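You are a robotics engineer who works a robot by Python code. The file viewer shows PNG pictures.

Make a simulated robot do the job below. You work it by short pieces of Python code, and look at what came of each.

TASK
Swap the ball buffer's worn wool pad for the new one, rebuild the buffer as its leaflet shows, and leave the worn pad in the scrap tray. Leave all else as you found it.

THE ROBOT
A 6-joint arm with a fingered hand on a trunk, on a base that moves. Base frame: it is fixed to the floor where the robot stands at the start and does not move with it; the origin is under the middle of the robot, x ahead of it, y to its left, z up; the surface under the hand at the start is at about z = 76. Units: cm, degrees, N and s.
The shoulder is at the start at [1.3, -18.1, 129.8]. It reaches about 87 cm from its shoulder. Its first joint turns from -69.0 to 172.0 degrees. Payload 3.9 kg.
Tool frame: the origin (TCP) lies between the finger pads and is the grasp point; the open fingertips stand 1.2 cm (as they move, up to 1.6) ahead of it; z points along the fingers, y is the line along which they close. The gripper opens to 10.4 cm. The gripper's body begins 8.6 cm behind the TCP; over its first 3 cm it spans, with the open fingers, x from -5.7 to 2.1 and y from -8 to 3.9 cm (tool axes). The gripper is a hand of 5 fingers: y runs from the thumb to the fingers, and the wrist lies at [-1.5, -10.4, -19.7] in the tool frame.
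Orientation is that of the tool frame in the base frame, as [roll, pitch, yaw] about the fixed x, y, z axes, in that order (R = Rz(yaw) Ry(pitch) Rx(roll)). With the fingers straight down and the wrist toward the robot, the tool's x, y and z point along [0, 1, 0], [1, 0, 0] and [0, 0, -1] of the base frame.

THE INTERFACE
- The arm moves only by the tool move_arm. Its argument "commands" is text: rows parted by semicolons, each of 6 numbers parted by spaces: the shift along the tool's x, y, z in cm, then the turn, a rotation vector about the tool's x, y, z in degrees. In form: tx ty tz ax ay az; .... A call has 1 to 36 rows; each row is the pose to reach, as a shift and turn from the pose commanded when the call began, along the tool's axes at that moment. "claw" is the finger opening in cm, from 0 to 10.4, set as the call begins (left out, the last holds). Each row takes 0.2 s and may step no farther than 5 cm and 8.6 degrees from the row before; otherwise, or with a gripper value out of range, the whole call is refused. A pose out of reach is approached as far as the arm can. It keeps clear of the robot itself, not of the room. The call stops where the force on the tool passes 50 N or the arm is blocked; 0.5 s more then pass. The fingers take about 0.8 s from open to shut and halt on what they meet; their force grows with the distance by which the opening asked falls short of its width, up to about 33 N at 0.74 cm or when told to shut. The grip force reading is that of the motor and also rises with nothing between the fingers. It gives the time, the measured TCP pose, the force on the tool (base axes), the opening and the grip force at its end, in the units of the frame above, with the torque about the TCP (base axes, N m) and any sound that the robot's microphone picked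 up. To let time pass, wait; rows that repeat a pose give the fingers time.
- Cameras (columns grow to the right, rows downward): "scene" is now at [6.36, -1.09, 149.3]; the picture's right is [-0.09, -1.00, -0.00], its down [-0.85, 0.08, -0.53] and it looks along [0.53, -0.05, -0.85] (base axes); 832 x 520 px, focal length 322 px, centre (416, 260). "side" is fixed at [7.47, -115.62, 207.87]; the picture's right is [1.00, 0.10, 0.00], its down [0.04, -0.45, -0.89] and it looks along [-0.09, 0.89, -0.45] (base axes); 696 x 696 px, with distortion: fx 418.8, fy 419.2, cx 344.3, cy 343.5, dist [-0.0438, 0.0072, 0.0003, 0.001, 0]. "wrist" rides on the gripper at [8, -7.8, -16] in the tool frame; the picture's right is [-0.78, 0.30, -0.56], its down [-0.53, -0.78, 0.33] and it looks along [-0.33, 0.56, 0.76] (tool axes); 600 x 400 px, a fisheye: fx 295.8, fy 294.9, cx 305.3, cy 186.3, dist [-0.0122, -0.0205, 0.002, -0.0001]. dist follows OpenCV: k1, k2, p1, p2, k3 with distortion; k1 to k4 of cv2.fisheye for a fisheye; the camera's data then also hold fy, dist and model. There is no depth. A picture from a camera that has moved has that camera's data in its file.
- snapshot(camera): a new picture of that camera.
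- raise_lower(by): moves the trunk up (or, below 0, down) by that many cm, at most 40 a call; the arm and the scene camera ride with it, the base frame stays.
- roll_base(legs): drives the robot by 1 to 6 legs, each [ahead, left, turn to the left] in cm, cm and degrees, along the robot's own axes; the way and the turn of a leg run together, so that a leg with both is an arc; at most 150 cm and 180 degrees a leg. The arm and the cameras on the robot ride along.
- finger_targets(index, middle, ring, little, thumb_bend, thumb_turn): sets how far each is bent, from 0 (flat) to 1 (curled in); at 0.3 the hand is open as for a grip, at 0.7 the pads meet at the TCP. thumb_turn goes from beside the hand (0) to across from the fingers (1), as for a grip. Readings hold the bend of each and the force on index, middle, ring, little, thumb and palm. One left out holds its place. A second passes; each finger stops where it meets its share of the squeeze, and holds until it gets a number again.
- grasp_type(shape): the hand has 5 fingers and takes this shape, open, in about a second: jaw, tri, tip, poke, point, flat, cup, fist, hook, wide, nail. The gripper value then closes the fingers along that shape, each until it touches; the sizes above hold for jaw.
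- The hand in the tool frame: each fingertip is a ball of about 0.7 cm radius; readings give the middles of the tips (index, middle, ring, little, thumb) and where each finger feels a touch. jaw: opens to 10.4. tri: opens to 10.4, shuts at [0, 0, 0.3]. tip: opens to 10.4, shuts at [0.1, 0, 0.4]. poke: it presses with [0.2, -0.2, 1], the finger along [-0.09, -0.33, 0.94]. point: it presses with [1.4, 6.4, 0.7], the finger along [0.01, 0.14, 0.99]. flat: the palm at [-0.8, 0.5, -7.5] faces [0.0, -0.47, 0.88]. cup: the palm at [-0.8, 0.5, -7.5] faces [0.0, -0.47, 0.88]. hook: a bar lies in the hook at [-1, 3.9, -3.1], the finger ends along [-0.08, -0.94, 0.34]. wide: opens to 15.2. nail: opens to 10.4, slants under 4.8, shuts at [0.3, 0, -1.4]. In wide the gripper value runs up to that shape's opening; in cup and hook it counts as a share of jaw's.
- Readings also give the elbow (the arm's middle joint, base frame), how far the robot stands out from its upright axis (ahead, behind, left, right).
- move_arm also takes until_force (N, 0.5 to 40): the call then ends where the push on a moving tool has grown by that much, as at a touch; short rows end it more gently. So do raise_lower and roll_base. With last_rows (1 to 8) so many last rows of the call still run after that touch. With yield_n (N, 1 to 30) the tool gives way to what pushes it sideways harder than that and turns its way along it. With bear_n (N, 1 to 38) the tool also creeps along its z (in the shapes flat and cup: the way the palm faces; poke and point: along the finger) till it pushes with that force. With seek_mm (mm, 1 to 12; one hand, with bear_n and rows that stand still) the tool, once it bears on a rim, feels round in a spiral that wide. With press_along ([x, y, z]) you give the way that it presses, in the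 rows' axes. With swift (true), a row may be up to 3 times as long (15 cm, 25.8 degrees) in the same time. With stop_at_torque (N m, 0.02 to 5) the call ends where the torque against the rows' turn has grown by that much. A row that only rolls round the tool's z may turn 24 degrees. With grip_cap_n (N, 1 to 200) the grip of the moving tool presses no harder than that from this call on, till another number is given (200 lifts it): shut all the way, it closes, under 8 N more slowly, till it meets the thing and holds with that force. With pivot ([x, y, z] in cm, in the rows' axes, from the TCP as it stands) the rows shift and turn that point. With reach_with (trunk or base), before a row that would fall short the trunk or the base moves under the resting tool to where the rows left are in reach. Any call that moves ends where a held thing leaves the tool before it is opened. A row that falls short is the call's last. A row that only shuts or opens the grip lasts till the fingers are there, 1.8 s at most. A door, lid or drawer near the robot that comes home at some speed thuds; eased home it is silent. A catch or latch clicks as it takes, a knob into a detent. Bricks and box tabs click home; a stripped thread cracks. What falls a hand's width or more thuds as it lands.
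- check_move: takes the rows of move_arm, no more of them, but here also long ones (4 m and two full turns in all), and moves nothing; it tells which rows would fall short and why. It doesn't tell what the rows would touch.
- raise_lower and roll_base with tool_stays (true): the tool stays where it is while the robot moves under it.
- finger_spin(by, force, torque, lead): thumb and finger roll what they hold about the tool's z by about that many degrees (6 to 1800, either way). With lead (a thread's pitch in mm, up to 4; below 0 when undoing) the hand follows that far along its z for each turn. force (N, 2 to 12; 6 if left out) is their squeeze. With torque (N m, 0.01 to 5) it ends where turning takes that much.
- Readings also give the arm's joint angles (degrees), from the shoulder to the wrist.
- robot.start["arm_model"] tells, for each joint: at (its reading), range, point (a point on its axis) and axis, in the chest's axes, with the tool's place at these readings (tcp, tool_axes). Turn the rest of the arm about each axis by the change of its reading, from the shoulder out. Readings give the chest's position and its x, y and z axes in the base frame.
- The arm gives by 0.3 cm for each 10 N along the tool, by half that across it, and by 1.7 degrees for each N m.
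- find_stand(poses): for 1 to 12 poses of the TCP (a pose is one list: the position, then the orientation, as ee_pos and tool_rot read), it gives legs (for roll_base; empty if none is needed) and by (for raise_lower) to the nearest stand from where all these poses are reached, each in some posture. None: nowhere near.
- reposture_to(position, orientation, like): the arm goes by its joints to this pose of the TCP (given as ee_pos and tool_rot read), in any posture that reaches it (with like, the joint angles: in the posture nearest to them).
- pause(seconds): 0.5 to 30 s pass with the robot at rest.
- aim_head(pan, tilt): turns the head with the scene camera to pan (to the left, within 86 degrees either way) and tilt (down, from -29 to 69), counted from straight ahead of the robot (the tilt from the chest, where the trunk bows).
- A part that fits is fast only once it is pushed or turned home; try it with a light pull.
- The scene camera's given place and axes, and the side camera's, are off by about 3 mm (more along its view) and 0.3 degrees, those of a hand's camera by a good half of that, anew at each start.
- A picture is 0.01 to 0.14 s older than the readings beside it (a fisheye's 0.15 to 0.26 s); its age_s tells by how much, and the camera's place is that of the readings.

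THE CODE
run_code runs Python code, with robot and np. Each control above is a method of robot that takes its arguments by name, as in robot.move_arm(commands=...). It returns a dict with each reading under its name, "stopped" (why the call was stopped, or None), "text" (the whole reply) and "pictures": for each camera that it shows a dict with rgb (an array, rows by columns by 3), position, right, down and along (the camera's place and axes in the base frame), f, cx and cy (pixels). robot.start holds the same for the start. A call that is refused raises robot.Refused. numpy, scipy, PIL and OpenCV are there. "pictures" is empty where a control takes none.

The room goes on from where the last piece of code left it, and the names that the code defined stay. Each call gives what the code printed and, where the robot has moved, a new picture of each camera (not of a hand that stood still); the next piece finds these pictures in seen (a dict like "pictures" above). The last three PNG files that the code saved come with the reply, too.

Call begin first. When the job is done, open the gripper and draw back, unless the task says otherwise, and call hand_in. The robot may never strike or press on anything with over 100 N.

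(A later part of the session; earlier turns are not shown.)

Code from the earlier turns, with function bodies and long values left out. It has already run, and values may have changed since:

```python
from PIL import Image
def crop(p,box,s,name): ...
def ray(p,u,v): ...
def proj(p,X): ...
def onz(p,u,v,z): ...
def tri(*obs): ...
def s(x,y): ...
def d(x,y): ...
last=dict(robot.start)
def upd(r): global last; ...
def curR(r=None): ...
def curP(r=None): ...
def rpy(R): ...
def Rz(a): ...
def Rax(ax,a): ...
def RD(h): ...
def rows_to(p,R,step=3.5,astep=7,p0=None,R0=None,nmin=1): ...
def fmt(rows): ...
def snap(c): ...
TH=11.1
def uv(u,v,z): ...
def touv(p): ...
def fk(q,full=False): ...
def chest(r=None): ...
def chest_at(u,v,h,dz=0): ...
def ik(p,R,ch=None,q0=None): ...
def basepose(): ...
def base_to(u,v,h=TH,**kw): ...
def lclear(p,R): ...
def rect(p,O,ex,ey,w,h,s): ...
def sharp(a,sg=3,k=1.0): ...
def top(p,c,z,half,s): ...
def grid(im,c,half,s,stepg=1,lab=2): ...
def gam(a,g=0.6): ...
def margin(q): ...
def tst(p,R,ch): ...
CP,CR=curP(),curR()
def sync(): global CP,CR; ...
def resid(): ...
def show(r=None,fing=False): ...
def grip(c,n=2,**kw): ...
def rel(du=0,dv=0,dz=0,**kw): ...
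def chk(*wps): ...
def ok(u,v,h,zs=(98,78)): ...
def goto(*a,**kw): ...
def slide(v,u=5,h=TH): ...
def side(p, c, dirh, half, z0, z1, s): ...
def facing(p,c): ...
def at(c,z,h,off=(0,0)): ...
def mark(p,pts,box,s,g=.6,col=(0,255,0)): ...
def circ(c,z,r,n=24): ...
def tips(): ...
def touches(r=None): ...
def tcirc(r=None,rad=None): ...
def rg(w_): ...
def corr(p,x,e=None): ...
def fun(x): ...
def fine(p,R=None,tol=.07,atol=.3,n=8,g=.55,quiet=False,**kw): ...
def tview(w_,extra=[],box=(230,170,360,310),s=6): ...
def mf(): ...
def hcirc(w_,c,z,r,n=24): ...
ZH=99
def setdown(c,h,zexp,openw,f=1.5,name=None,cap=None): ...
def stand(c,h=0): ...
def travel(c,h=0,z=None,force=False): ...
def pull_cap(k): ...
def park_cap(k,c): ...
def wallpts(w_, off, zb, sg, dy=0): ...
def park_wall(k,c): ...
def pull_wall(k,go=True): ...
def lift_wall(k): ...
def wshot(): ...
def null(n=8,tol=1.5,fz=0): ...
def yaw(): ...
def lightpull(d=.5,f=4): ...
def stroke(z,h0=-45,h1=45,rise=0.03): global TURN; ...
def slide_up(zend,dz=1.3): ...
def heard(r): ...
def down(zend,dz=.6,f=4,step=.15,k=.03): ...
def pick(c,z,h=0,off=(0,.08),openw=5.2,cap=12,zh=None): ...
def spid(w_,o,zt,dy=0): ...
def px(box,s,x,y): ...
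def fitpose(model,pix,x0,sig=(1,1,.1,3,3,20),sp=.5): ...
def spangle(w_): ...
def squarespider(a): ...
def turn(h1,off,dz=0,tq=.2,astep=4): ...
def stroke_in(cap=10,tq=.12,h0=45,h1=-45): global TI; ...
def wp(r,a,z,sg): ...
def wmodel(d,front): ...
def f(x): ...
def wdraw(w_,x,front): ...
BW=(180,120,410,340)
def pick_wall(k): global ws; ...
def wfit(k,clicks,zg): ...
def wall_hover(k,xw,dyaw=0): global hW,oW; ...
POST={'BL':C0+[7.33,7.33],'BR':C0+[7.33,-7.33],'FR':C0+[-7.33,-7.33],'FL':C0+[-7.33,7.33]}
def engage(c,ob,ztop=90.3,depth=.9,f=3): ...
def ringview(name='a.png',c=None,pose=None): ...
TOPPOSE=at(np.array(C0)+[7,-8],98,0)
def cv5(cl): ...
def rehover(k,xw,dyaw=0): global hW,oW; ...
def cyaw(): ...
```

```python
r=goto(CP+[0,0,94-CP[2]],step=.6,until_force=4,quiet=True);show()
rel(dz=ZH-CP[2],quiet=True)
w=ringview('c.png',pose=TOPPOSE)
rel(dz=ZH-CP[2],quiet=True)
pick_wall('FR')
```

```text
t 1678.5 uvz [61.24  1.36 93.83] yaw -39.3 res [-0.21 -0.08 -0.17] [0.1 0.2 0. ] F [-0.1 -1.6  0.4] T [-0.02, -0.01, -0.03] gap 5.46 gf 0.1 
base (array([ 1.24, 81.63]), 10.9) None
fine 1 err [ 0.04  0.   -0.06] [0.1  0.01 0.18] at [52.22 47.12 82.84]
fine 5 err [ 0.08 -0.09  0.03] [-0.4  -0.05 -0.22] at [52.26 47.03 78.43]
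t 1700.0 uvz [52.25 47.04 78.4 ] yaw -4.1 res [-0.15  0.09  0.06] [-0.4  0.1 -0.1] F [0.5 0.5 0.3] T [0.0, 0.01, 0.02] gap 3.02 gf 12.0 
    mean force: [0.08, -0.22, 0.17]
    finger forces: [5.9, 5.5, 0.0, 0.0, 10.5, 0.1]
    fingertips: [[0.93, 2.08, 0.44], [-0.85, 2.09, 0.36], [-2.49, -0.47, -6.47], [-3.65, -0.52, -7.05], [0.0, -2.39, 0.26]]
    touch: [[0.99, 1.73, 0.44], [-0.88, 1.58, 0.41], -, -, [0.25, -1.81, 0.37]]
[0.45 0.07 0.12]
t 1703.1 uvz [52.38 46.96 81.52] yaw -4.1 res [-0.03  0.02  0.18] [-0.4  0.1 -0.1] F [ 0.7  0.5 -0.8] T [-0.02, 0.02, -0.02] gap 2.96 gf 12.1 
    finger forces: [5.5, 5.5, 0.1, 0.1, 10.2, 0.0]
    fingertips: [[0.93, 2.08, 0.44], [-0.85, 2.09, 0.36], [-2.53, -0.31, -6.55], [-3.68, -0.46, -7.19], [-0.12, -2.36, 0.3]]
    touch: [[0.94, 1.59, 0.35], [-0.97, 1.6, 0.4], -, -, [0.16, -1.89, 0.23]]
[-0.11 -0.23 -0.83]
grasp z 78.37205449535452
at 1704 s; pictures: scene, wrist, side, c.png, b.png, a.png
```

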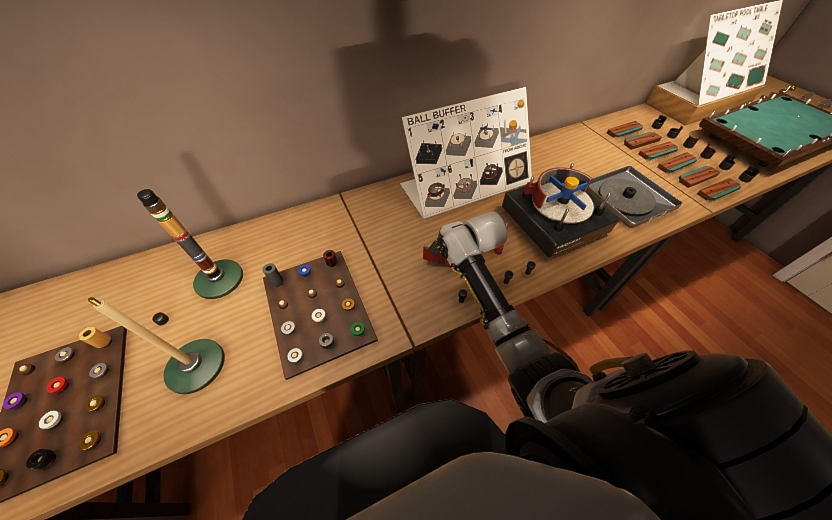

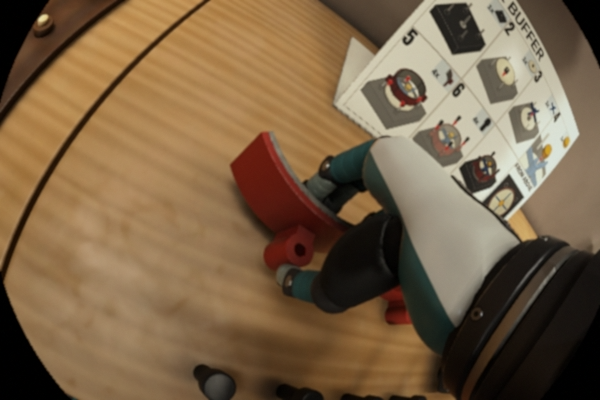

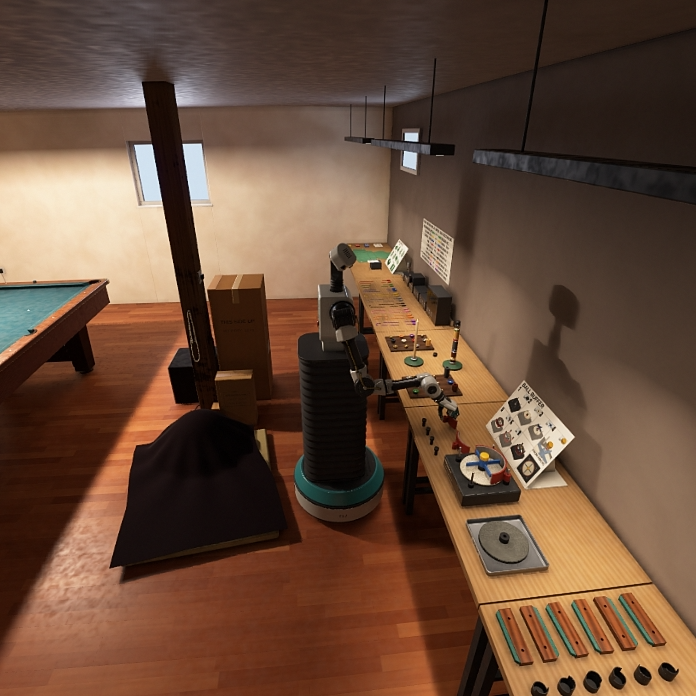

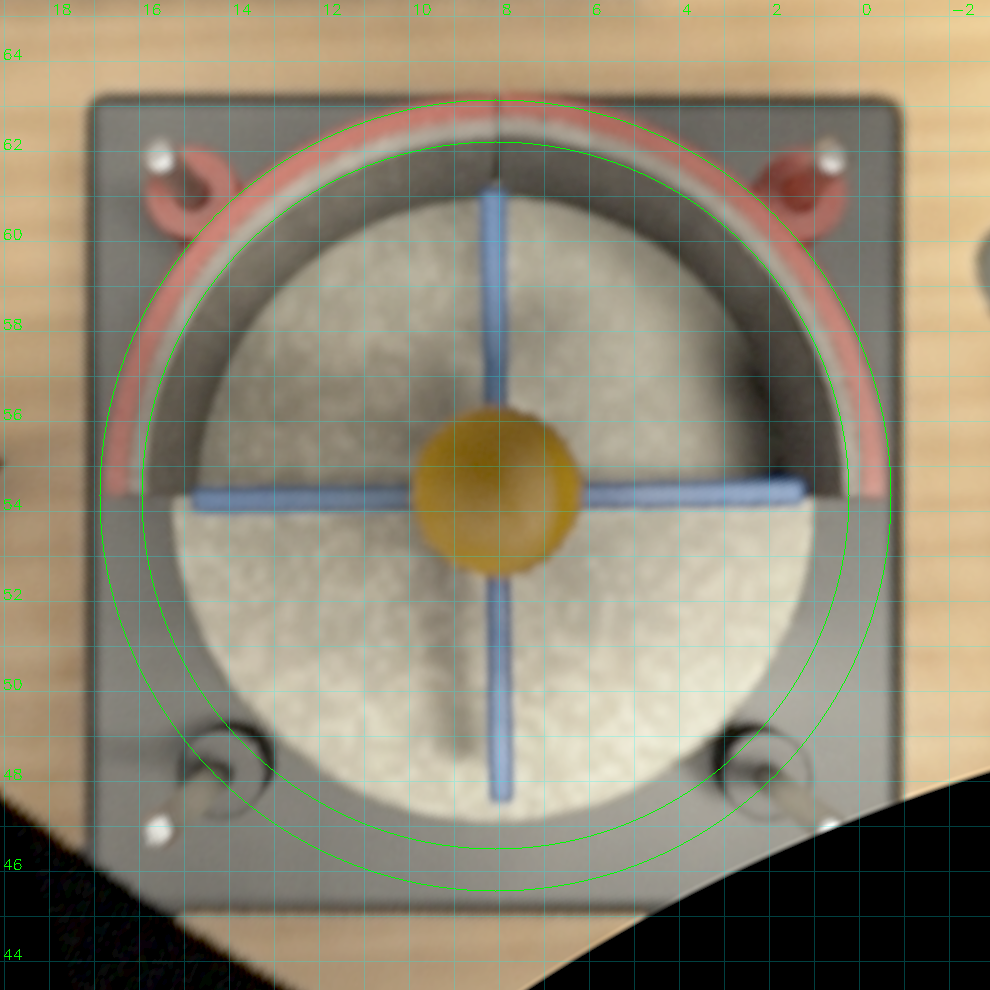

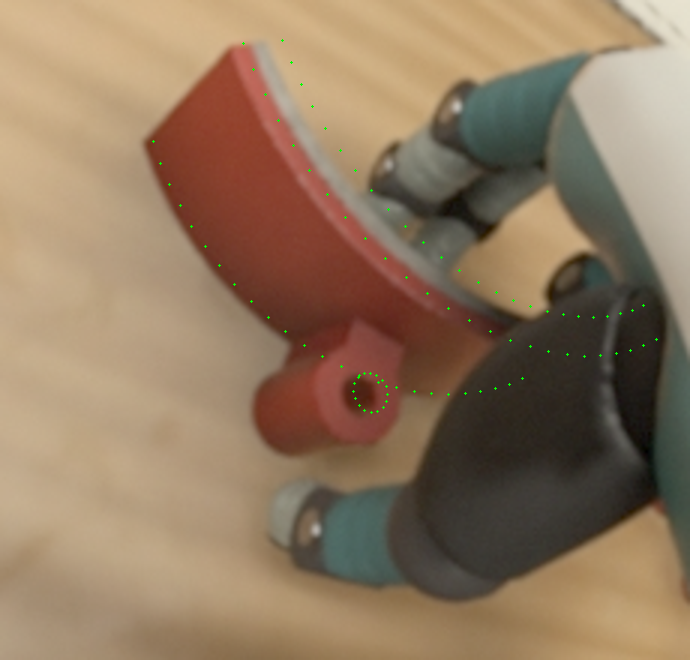

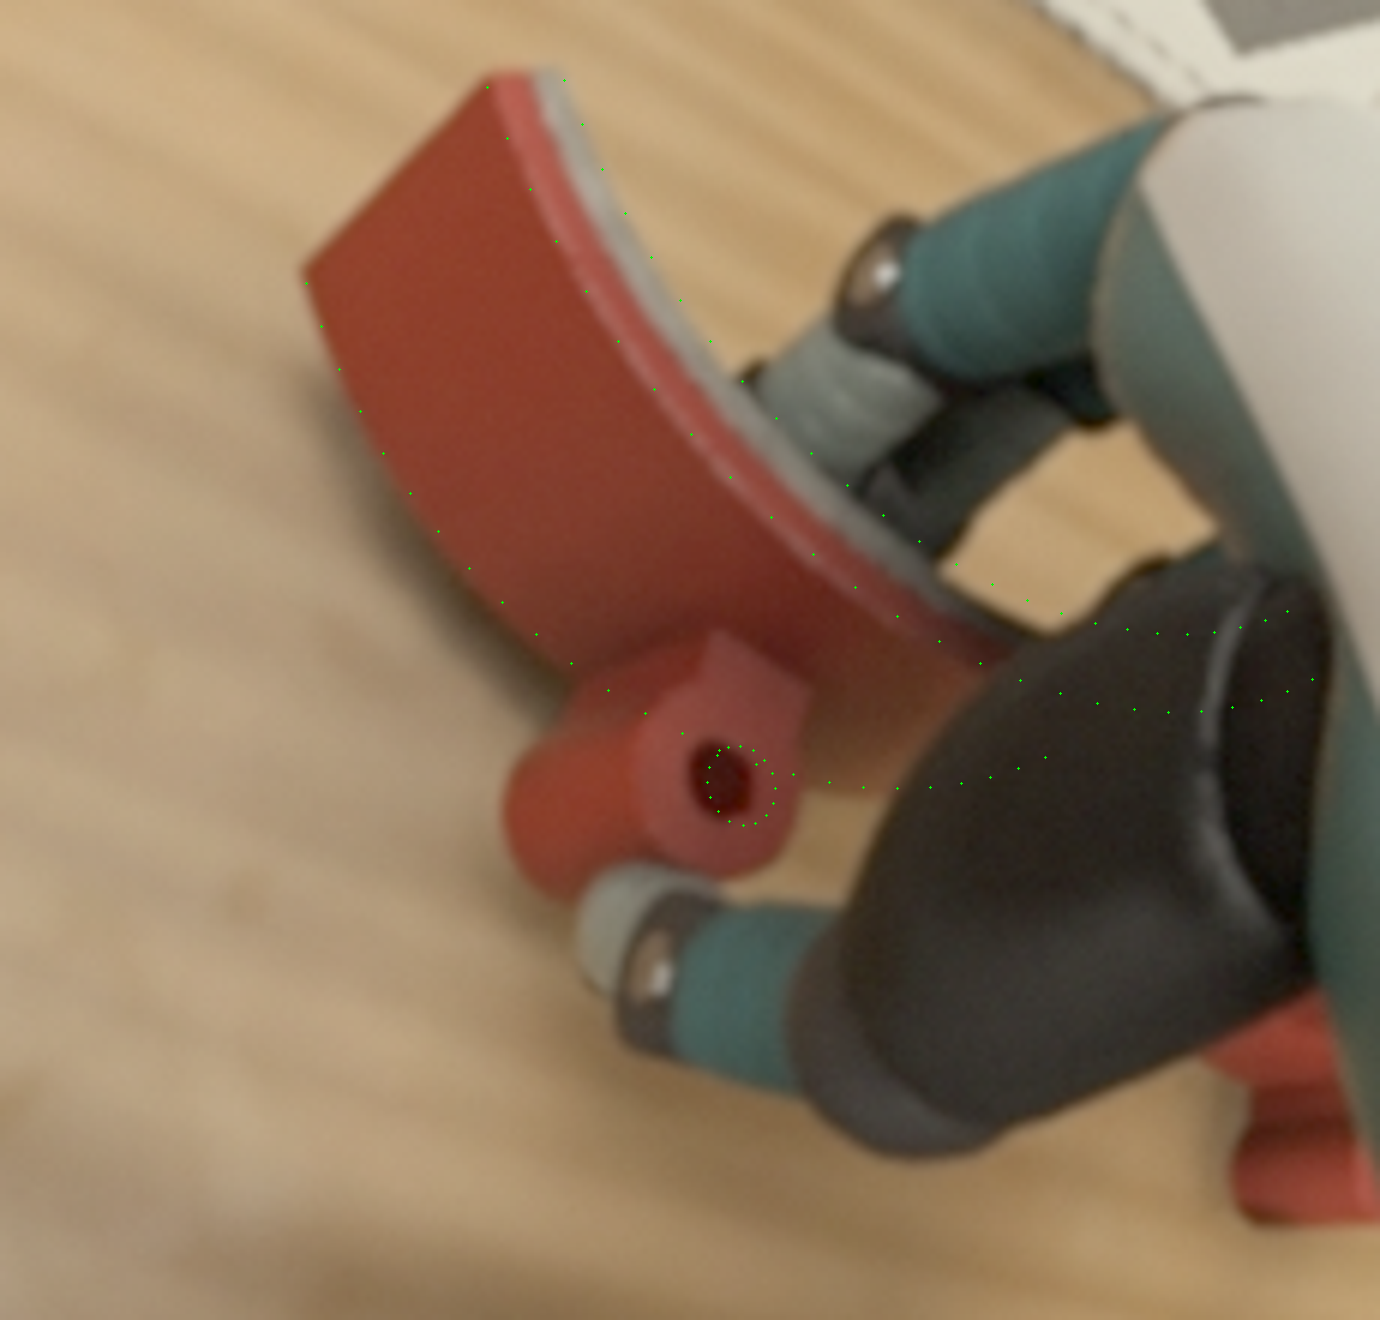

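```python
xw=wfit('FR',[(721,778),(491,72),(299,269),(558,66)],78.37)
ob=wall_hover('FR',xw)
w=wshot()
Image.fromarray(mark(w,wdraw(w,xw,True),BW,6)).save('b.png');show()
```

```text
pose [ 0.25 -0.85 -0.7   0.47  0.85  1.4 ] dims [ 8.77  7.92 -2.01  3.   44.62] sd [0.04 0.05 0.07 0.7  0.46 0.67] res [ 0.1  0.2 -0.4 -0.3  0.2 -0.   0.2  0.1]
base (array([-0.25, 24.45]), 10.6) None
fine 7 err [-0.   -0.1  -0.13] [-0.12  0.19  0.1 ] at [47.83  1.09 93.07]
lug bottom [47.05  0.69 90.83] post [47.02  0.76] zb 2.2981261866065164
t 1719.0 uvz [47.84  1.1  93.07] yaw 46.5 res [-0.13 -0.35 -0.13] [-0.   0.2 -0. ] F [ 1.5  0.4 -0.7] T [0.0, -0.03, -0.03] gap 2.81 gf 12.0 
    mean force: [0.38, 0.64, -0.48]
    touch: [[1.03, 1.51, 0.44], [-0.94, 1.54, 0.44], -, -, [0.13, -1.94, 0.23]]
at 1719 s; pictures: scene, wrist, side, a.png, b.png
```

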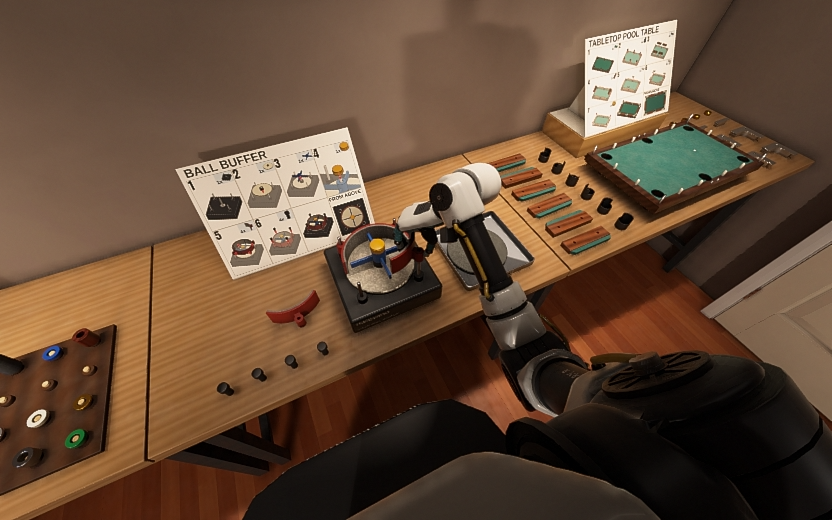

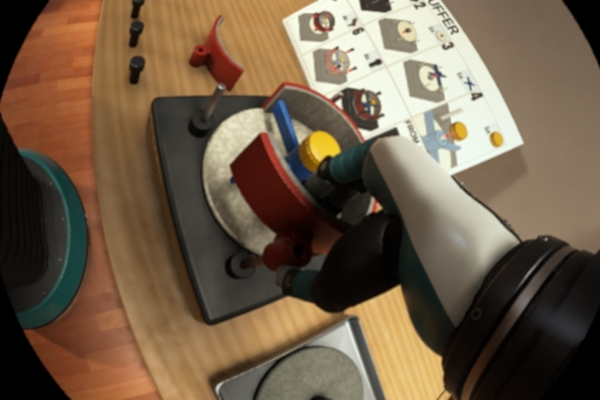

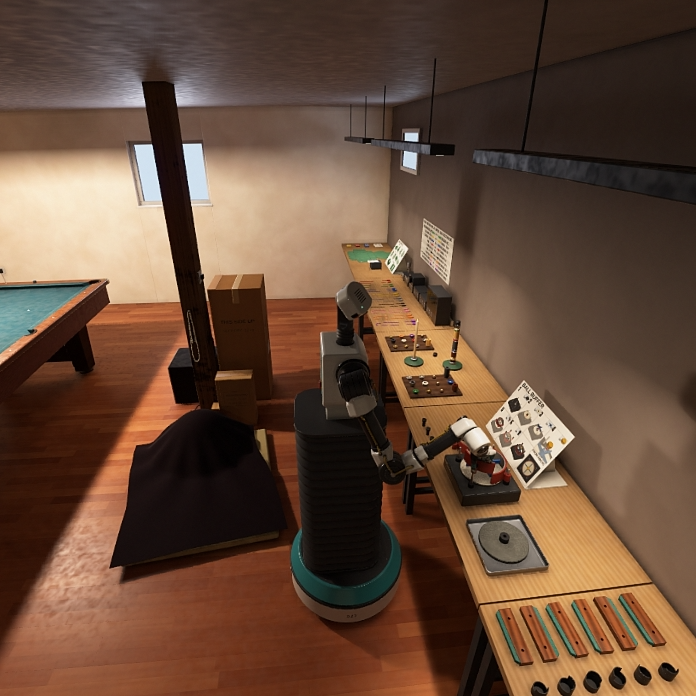

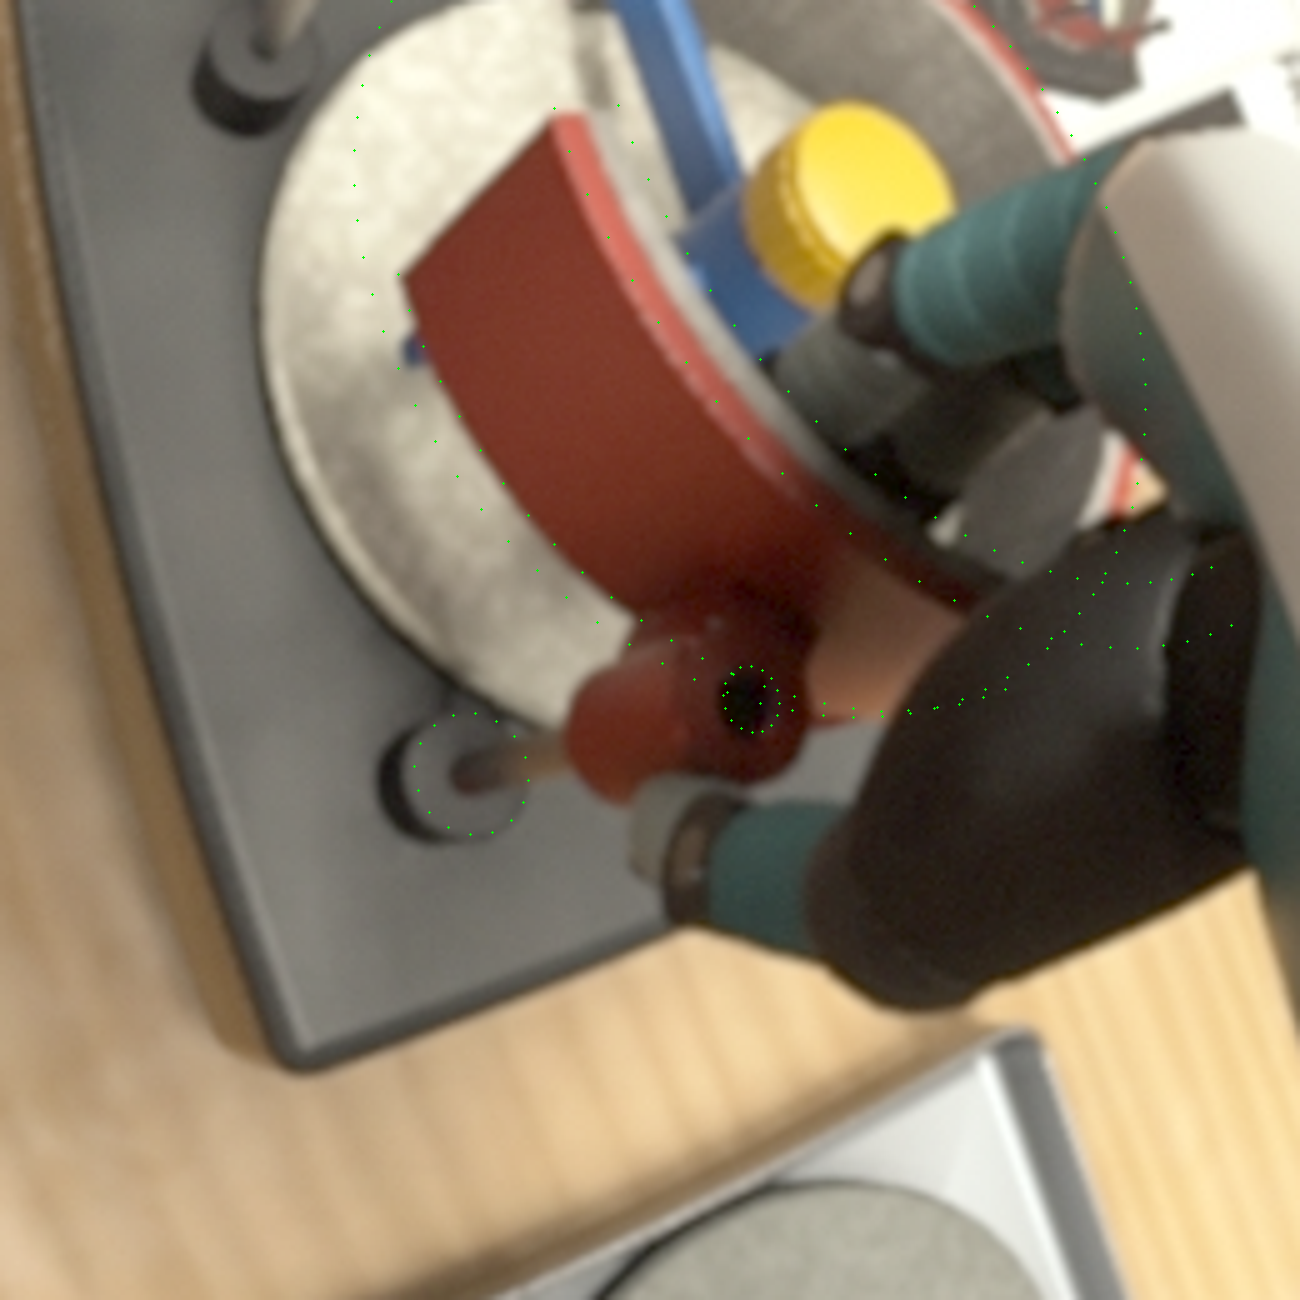

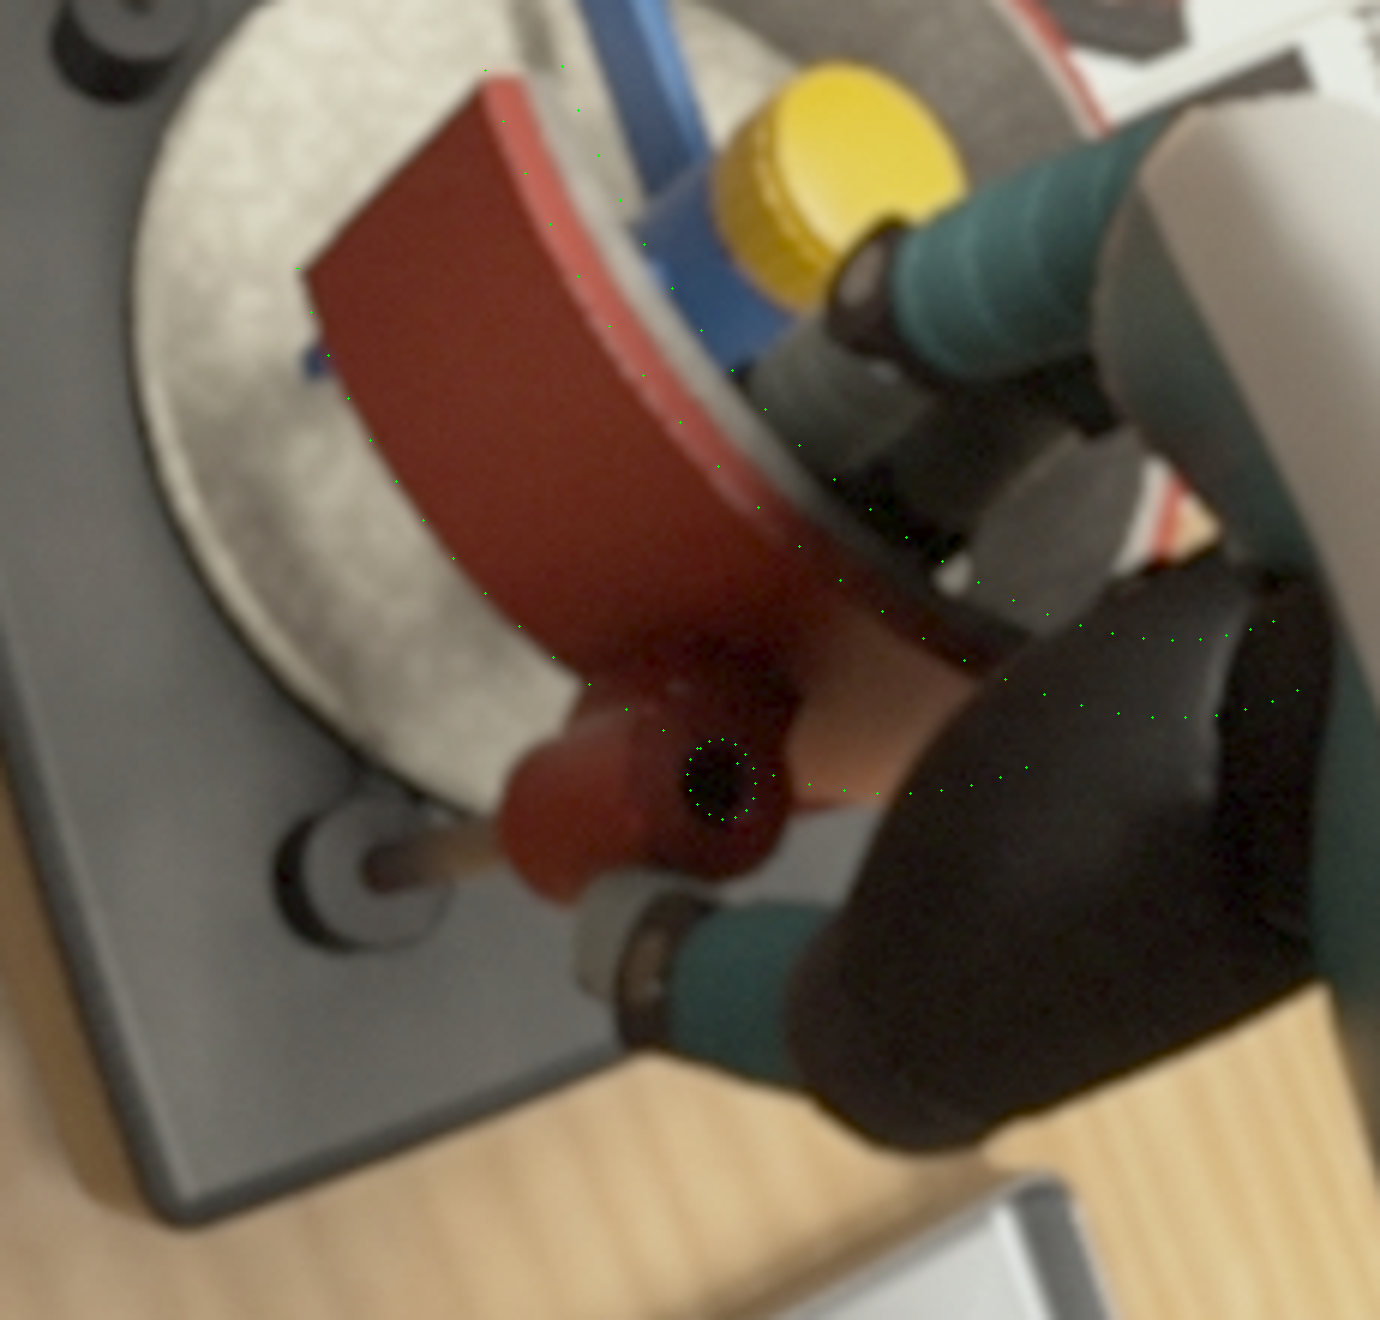

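```python
xw=wfit('FR',[(716,781),(484,77),(300,273),(552,72)],78.37)
ob=rehover('FR',xw)
print(engage(POST['FR'],ob))
w=ringview('a.png');show()
Image.fromarray(crop(snap('scene'),(320,200,460,320),7)).save('b.png') if False else None
```

```text
pose [ 0.27 -0.9  -0.67  0.38  0.28  1.82] dims [ 8.77  7.92 -1.98  2.98 44.6 ] sd [0.04 0.05 0.07 0.7  0.46 0.66] res [ 0.1  0.2 -0.3 -0.2  0.1 -0.   0.2  0. ]
fine 7 err [0.07 0.05 0.  ] [-0.12  0.19  0.28] at [47.93  1.29 93.13]
lug bottom [47.09  0.8  90.81] [47.02  0.76] 46.82428020633123
[47.11  0.87 90.77] [-0.07 -0.31 -0.6 ]  
[47.03  0.62 90.68] [-0.43  0.07 -0.6 ]  
[47.1   0.78 90.43] [-0.07 -0.02 -0.28]  
[46.99  0.65 90.16] [-0.17  0.18 -0.36]  
[47.08  0.9  90.08] [-0.42 -1.46 -0.31]  
[46.99  0.61 89.77] [-0.02  0.15 -0.56]  
[47.08  0.64 89.68] [-0.12  0.49 -0.55]  
[47.04  0.66 89.38] [ 0.4   0.78 -0.55]  
True
t 1738.3 uvz [47.89  1.14 91.7 ] yaw 47.1 res [ 0.02 -0.21  0.05] [0.1 0.2 0.4] F [0.8 0.9 0. ] T [0.01, 0.02, 0.0] gap 2.92 gf 11.7 
    mean force: [0.36, 0.69, -0.29]
    touch: [[1.03, 1.63, 0.45], [-0.87, 1.63, 0.4], -, -, [0.21, -1.88, 0.31]]
at 1738 s; pictures: scene, wrist, side, a.png
```

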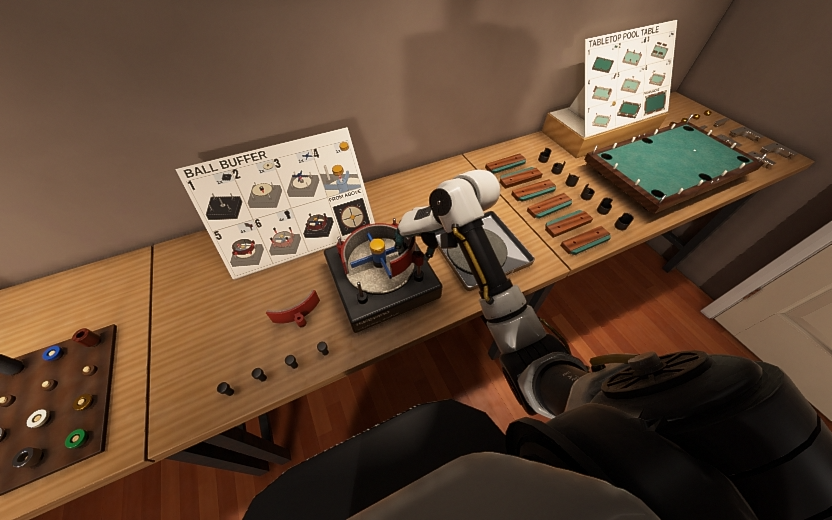

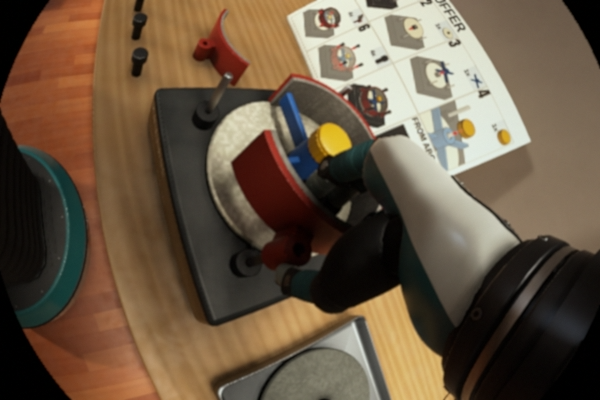

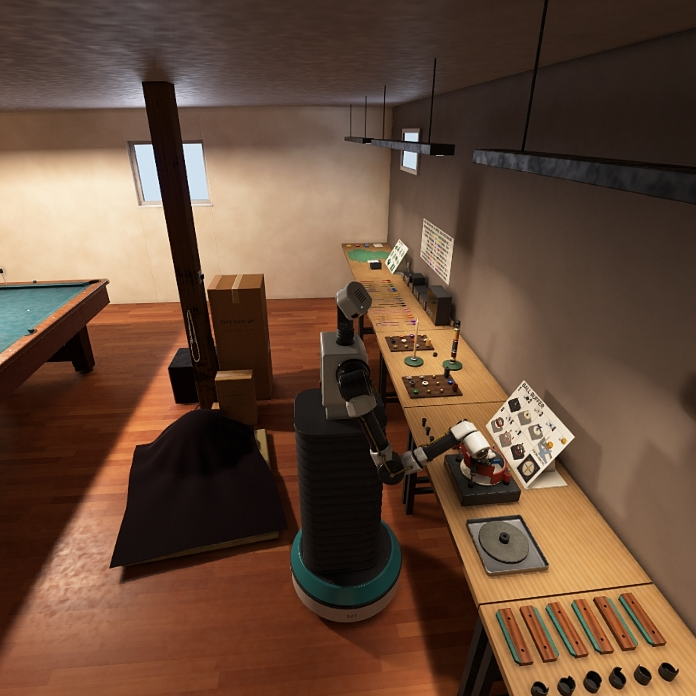

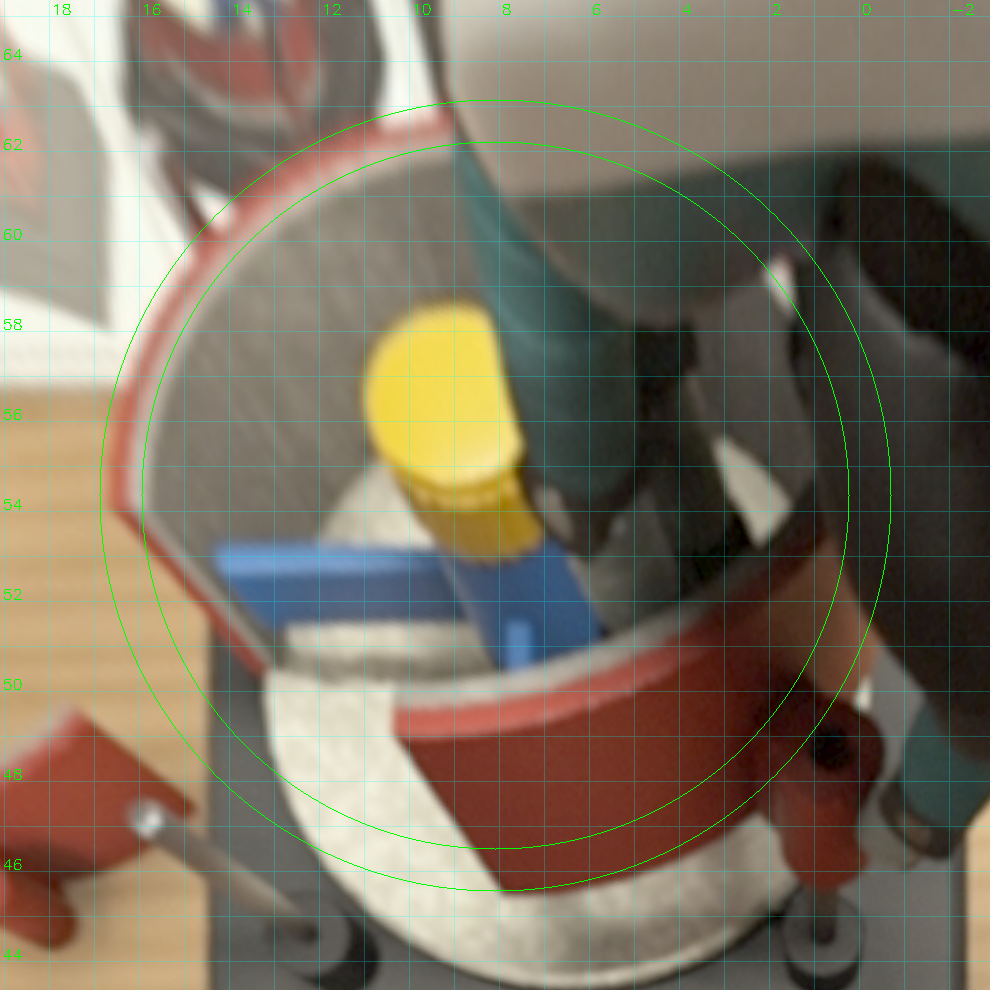

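```python
print(down(86.7,dz=.8,f=5,step=.2))
w=ringview('a.png');show()
sc=snap('scene')
Image.fromarray(gam(sc['rgb'],.7)).crop((320,200,460,320)).resize((980,840),Image.BICUBIC).save('b.png')
```

```text
[47.85  1.31 90.87] [ 0.44 -0.18 -0.91] [ 0.02  0.   -0.02]  
[47.9   1.15 90.2 ] [0.22 1.56 0.22] [ 0.02 -0.05 -0.01]  
[47.87  1.23 89.17] [ 1.26 -0.35 -0.54] [-0.05 -0.03  0.  ]  
[47.82  1.18 88.41] [ 1.17  0.34 -0.25] [-0.01 -0.03  0.03]  
[47.87  1.3  87.6 ] [ 0.47  0.15 -0.47] [ 0.   -0.03  0.01]  
[47.89  1.04 87.05] [-0.24  0.55  4.11] [-0.03  0.01  0.  ]  
t 1750.7 uvz [47.89  1.09 87.03] yaw 47.0 res [-0.06 -0.3   0.58] [ 0.1 -0.1  0.3] F [-0.6 -0.2  7.7] T [0.01, 0.02, 0.0] gap 2.96 gf 12.3 
    touch: [[0.9, 1.66, 0.38], [-0.93, 1.56, 0.24], -, -, [0.09, -2.04, 0.32]]
[47.87  1.1  87.03] [-0.67 -0.78  7.65] [-0.02  0.03 -0.03]  
t 1752.3 uvz [48.04  1.16 86.97] yaw 46.9 res [ 0.12 -0.21  0.86] [ 0.2 -0.5  0.2] F [-0.3 -0.8 12.9] T [-0.03, 0.03, 0.01] gap 2.99 gf 11.8 
    touch: [[1.01, 1.59, 0.36], [-0.89, 1.49, 0.32], -, -, [0.06, -2.04, 0.3]]
[48.04  1.16 86.94] [-0.26 -0.52 12.86] [ 0.02  0.   -0.01]  
t 1753.5 uvz [47.98  1.22 86.78] yaw 46.8 res [ 0.06 -0.16  0.96] [ 0.3 -0.8  0.1] F [-0.9 -0.5 17.4] T [0.0, -0.07, 0.02] gap 2.95 gf 12.3 
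    touch: [[1.0, 1.61, 0.37], [-0.93, 1.4, 0.39], [-2.88, 1.22, -3.35], -, [0.09, -1.9, 0.31]]
[47.99  1.2  86.76] [-0.98 -0.29 17.27] [-0.03 -0.1   0.02]  
t 1754.4 uvz [47.99  1.2  86.76] yaw 46.8 res [ 0.09 -0.16  0.94] [ 0.3 -0.8  0.1] F [-1.1 -1.3 16.7] T [-0.04, -0.08, 0.0] gap 2.92 gf 12.0 
    touch: [[1.0, 1.72, 0.42], [-0.91, 1.37, 0.36], [-2.91, 1.35, -3.17], -, [0.12, -1.89, 0.3]]
t 1755.0 uvz [47.99  1.2  86.75] yaw 46.9 res [ 0.09 -0.16  1.04] [ 0.1 -0.9  0.2] F [-0.9 -1.5 18. ] T [-0.04, -0.13, 0.01] gap 2.96 gf 11.8 
    touch: [[1.05, 1.57, 0.41], [-0.83, 1.36, 0.31], [-2.83, 1.32, -3.14], -, [0.11, -1.86, 0.36]]
[48.    1.2  86.74] [-1.06 -1.25 17.97] [-0.04 -0.13  0.05]  
t 1755.9 uvz [48.    1.2  86.74] yaw 47.0 res [ 0.14 -0.12  1.03] [ 0.1 -1.   0.3] F [-1.3 -0.8 17.9] T [-0.04, -0.12, -0.02] gap 3.01 gf 11.8 
    touch: [[0.99, 1.47, 0.52], [-0.89, 1.41, 0.26], [-2.9, 1.52, -3.14], -, [0.13, -2.01, 0.29]]
t 1756.4 uvz [48.01  1.19 86.73] yaw 47.0 res [ 0.14 -0.14  1.11] [ 0.1 -1.   0.3] F [-1.1  0.3 19. ] T [-0.04, -0.16, 0.03] gap 3.01 gf 12.2 
    touch: [[1.0, 1.66, 0.41], [-0.88, 1.32, 0.26], [-2.88, 1.56, -3.07], -, [0.06, -1.84, 0.32]]
[48.01  1.18 86.73] [-0.31  0.21 19.33] [-0.06 -0.17  0.02]  
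t 1757.4 uvz [48.01  1.18 86.73] yaw 47.0 res [ 0.14 -0.15  1.19] [ 0.1 -1.   0.3] F [-0.5  1.2 20. ] T [-0.05, -0.13, 0.0] gap 3.01 gf 12.4 
    touch: [[1.0, 1.61, 0.38], [-0.81, 1.4, 0.26], [-2.89, 1.41, -3.1], -, [0.07, -1.93, 0.33]]
[48.01  1.18 86.73] [-0.55  0.4  19.17] [-0.02 -0.19  0.01]  
t 1758.4 uvz [47.97  1.14 86.71] yaw 47.0 res [ 0.1  -0.19  1.25] [ 0.2 -1.2  0.3] F [ 0.2  0.8 20.2] T [-0.07, -0.18, 0.05] gap 3.02 gf 11.5 
    touch: [[1.08, 1.56, 0.37], [-0.99, 1.45, 0.21], [-2.91, 1.5, -3.07], -, [0.01, -1.97, 0.37]]
[47.96  1.14 86.71] [ 0.7  -0.1  20.71] [-0.04 -0.17  0.04]  
False
t 1759.5 uvz [47.96  1.14 86.71] yaw 47.0 res [ 0.09 -0.19  1.25] [ 0.2 -1.2  0.3] F [ 1.1 -0.1 21. ] T [-0.06, -0.17, 0.05] gap 3.02 gf 11.7 
    mean force: [0.94, 0.16, 20.78]
    touch: [[1.01, 1.6, 0.38], [-0.93, 1.37, 0.3], [-2.84, 1.54, -3.01], -, [0.02, -1.9, 0.3]]
at 1760 s; pictures: scene, wrist, side, a.png, b.png
```

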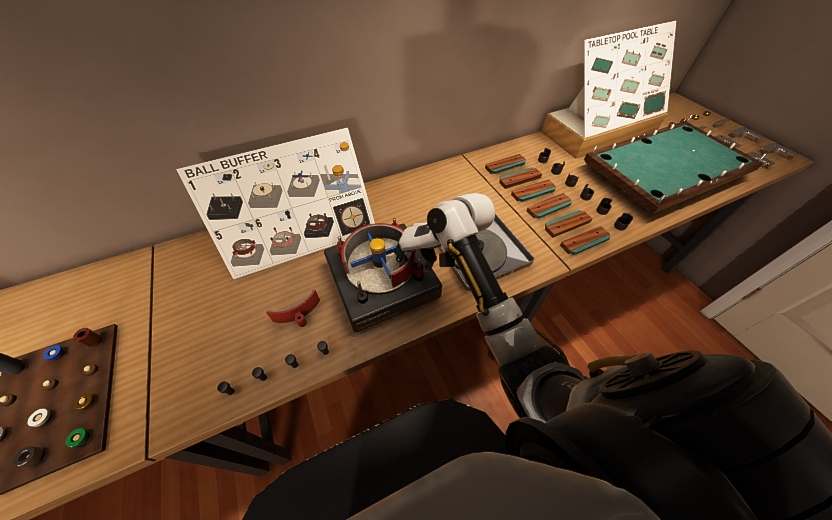

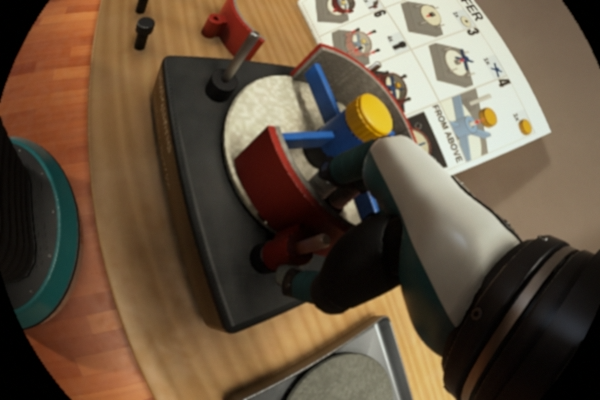

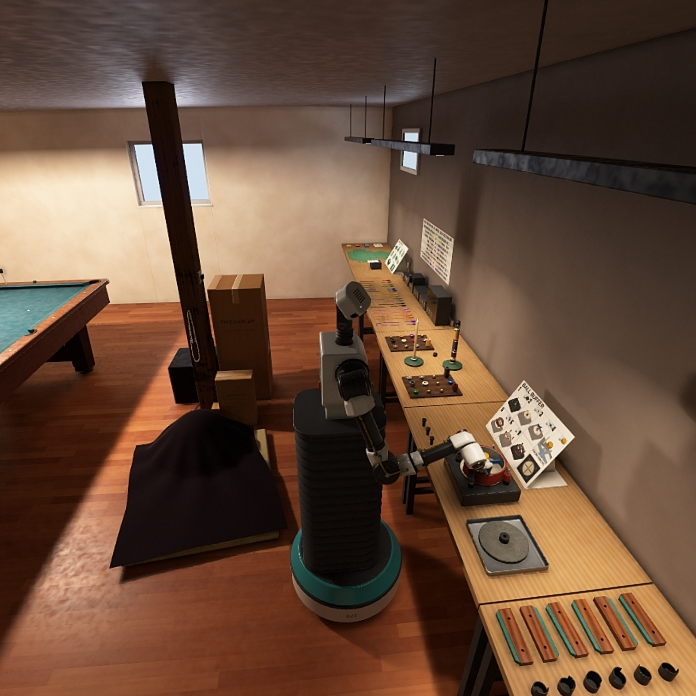

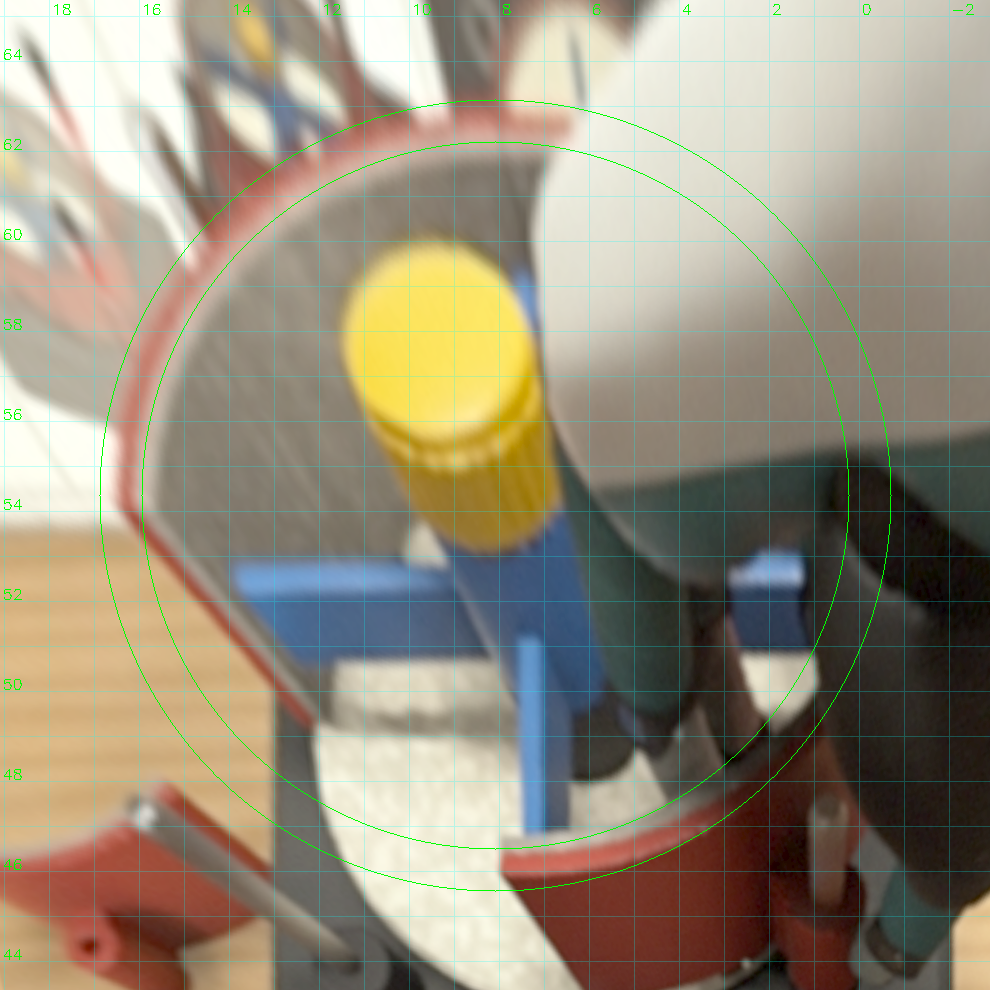

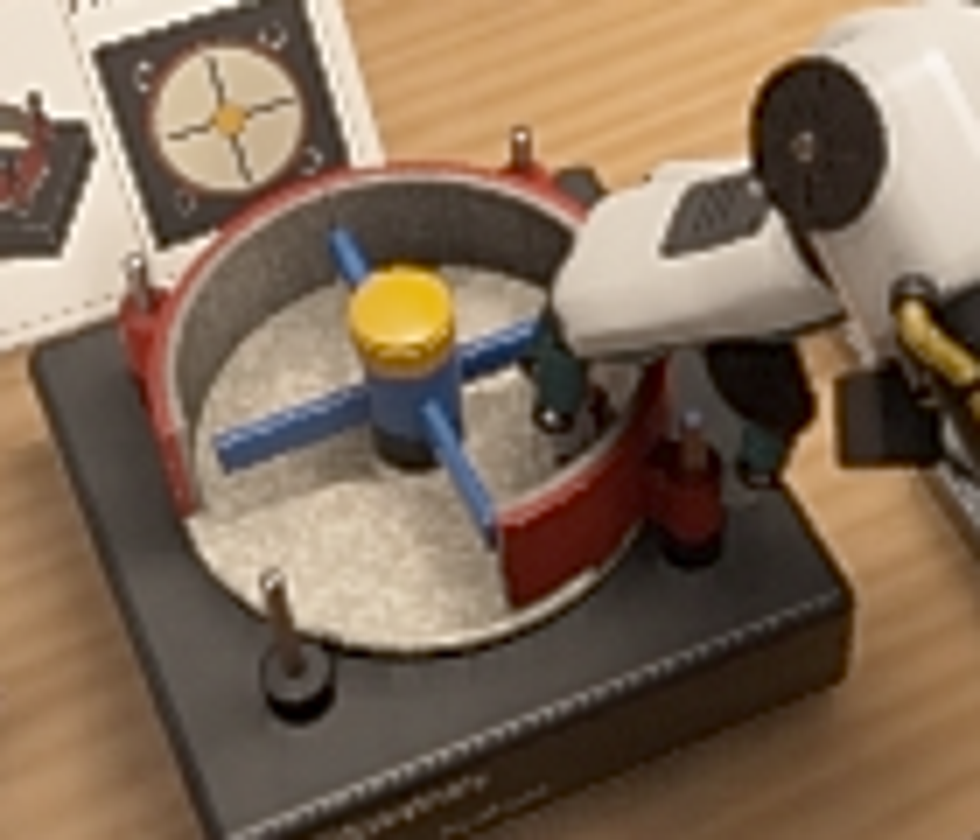

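```python
def down(zend,dz=.6,f=4,step=.15,k=.03):
    for i in range(40):
        if curP()[2]<zend+.03: return False
        r=rel(dz=-min(dz,curP()[2]-zend+.05),step=step,until_force=f,quiet=True);hh=heard(r);st=r['stopped'];F=mf()
        print(touv(curP()),F,np.array(last['ft_torque']),'STOP' if st else '',hh or '')
        if np.hypot(*F[:2])>1.0: rel(du=np.clip(F[0]*k,-.15,.15),dv=np.clip(F[1]*k,-.15,.15),quiet=True)
        if st or F[2]>f*.7: return True
    return False
for i in range(8):
    F=mf();print(touv(curP()),F)
    if F[2]<2: break
    rel(dz=min(.5,max(.06,F[2]*.03)),quiet=True)
w=ringview('a.png');show()
sc=snap('scene')
Image.fromarray(gam(sc['rgb'],.7)).crop((320,200,460,320)).resize((980,840),Image.BICUBIC).save('b.png')
```

```text
[47.96  1.14 86.71] [ 0.74  0.03 20.59]
t 1760.6 uvz [47.92  1.16 86.74] yaw 46.9 res [ 0.06 -0.17  0.78] [ 0.2 -0.9  0.2] F [ 1.1 -0.2 12.6] T [-0.01, -0.1, 0.01] gap 3.01 gf 11.6 
    touch: [[1.0, 1.59, 0.42], [-0.89, 1.53, 0.28], [-2.85, 1.27, -3.25], -, [0.14, -1.98, 0.32]]
[47.92  1.16 86.73] [ 1.03 -0.51 12.5 ]
[47.92  1.16 86.76] [ 0.72 -0.2   7.37]
[47.95  1.12 86.91] [0.73 0.14 4.6 ]
[47.9   1.14 86.93] [ 2.72 -0.32  2.86]
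[47.9   1.14 86.95] [2.82 0.01 1.14]
t 1766.0 uvz [47.9   1.14 86.95] yaw 47.0 res [ 0.03 -0.19  0.17] [0.2 0.  0.3] F [ 3.4 -1.1  1.1] T [0.0, -0.1, -0.01] gap 2.99 gf 11.4 
    mean force: [2.39, 0.87, 1.45]
    touch: [[0.9, 1.68, 0.38], [-0.95, 1.46, 0.26], [-2.97, 0.53, -3.9], -, [0.13, -1.87, 0.28]]
at 1766 s; pictures: scene, wrist, side, a.png, b.png
```

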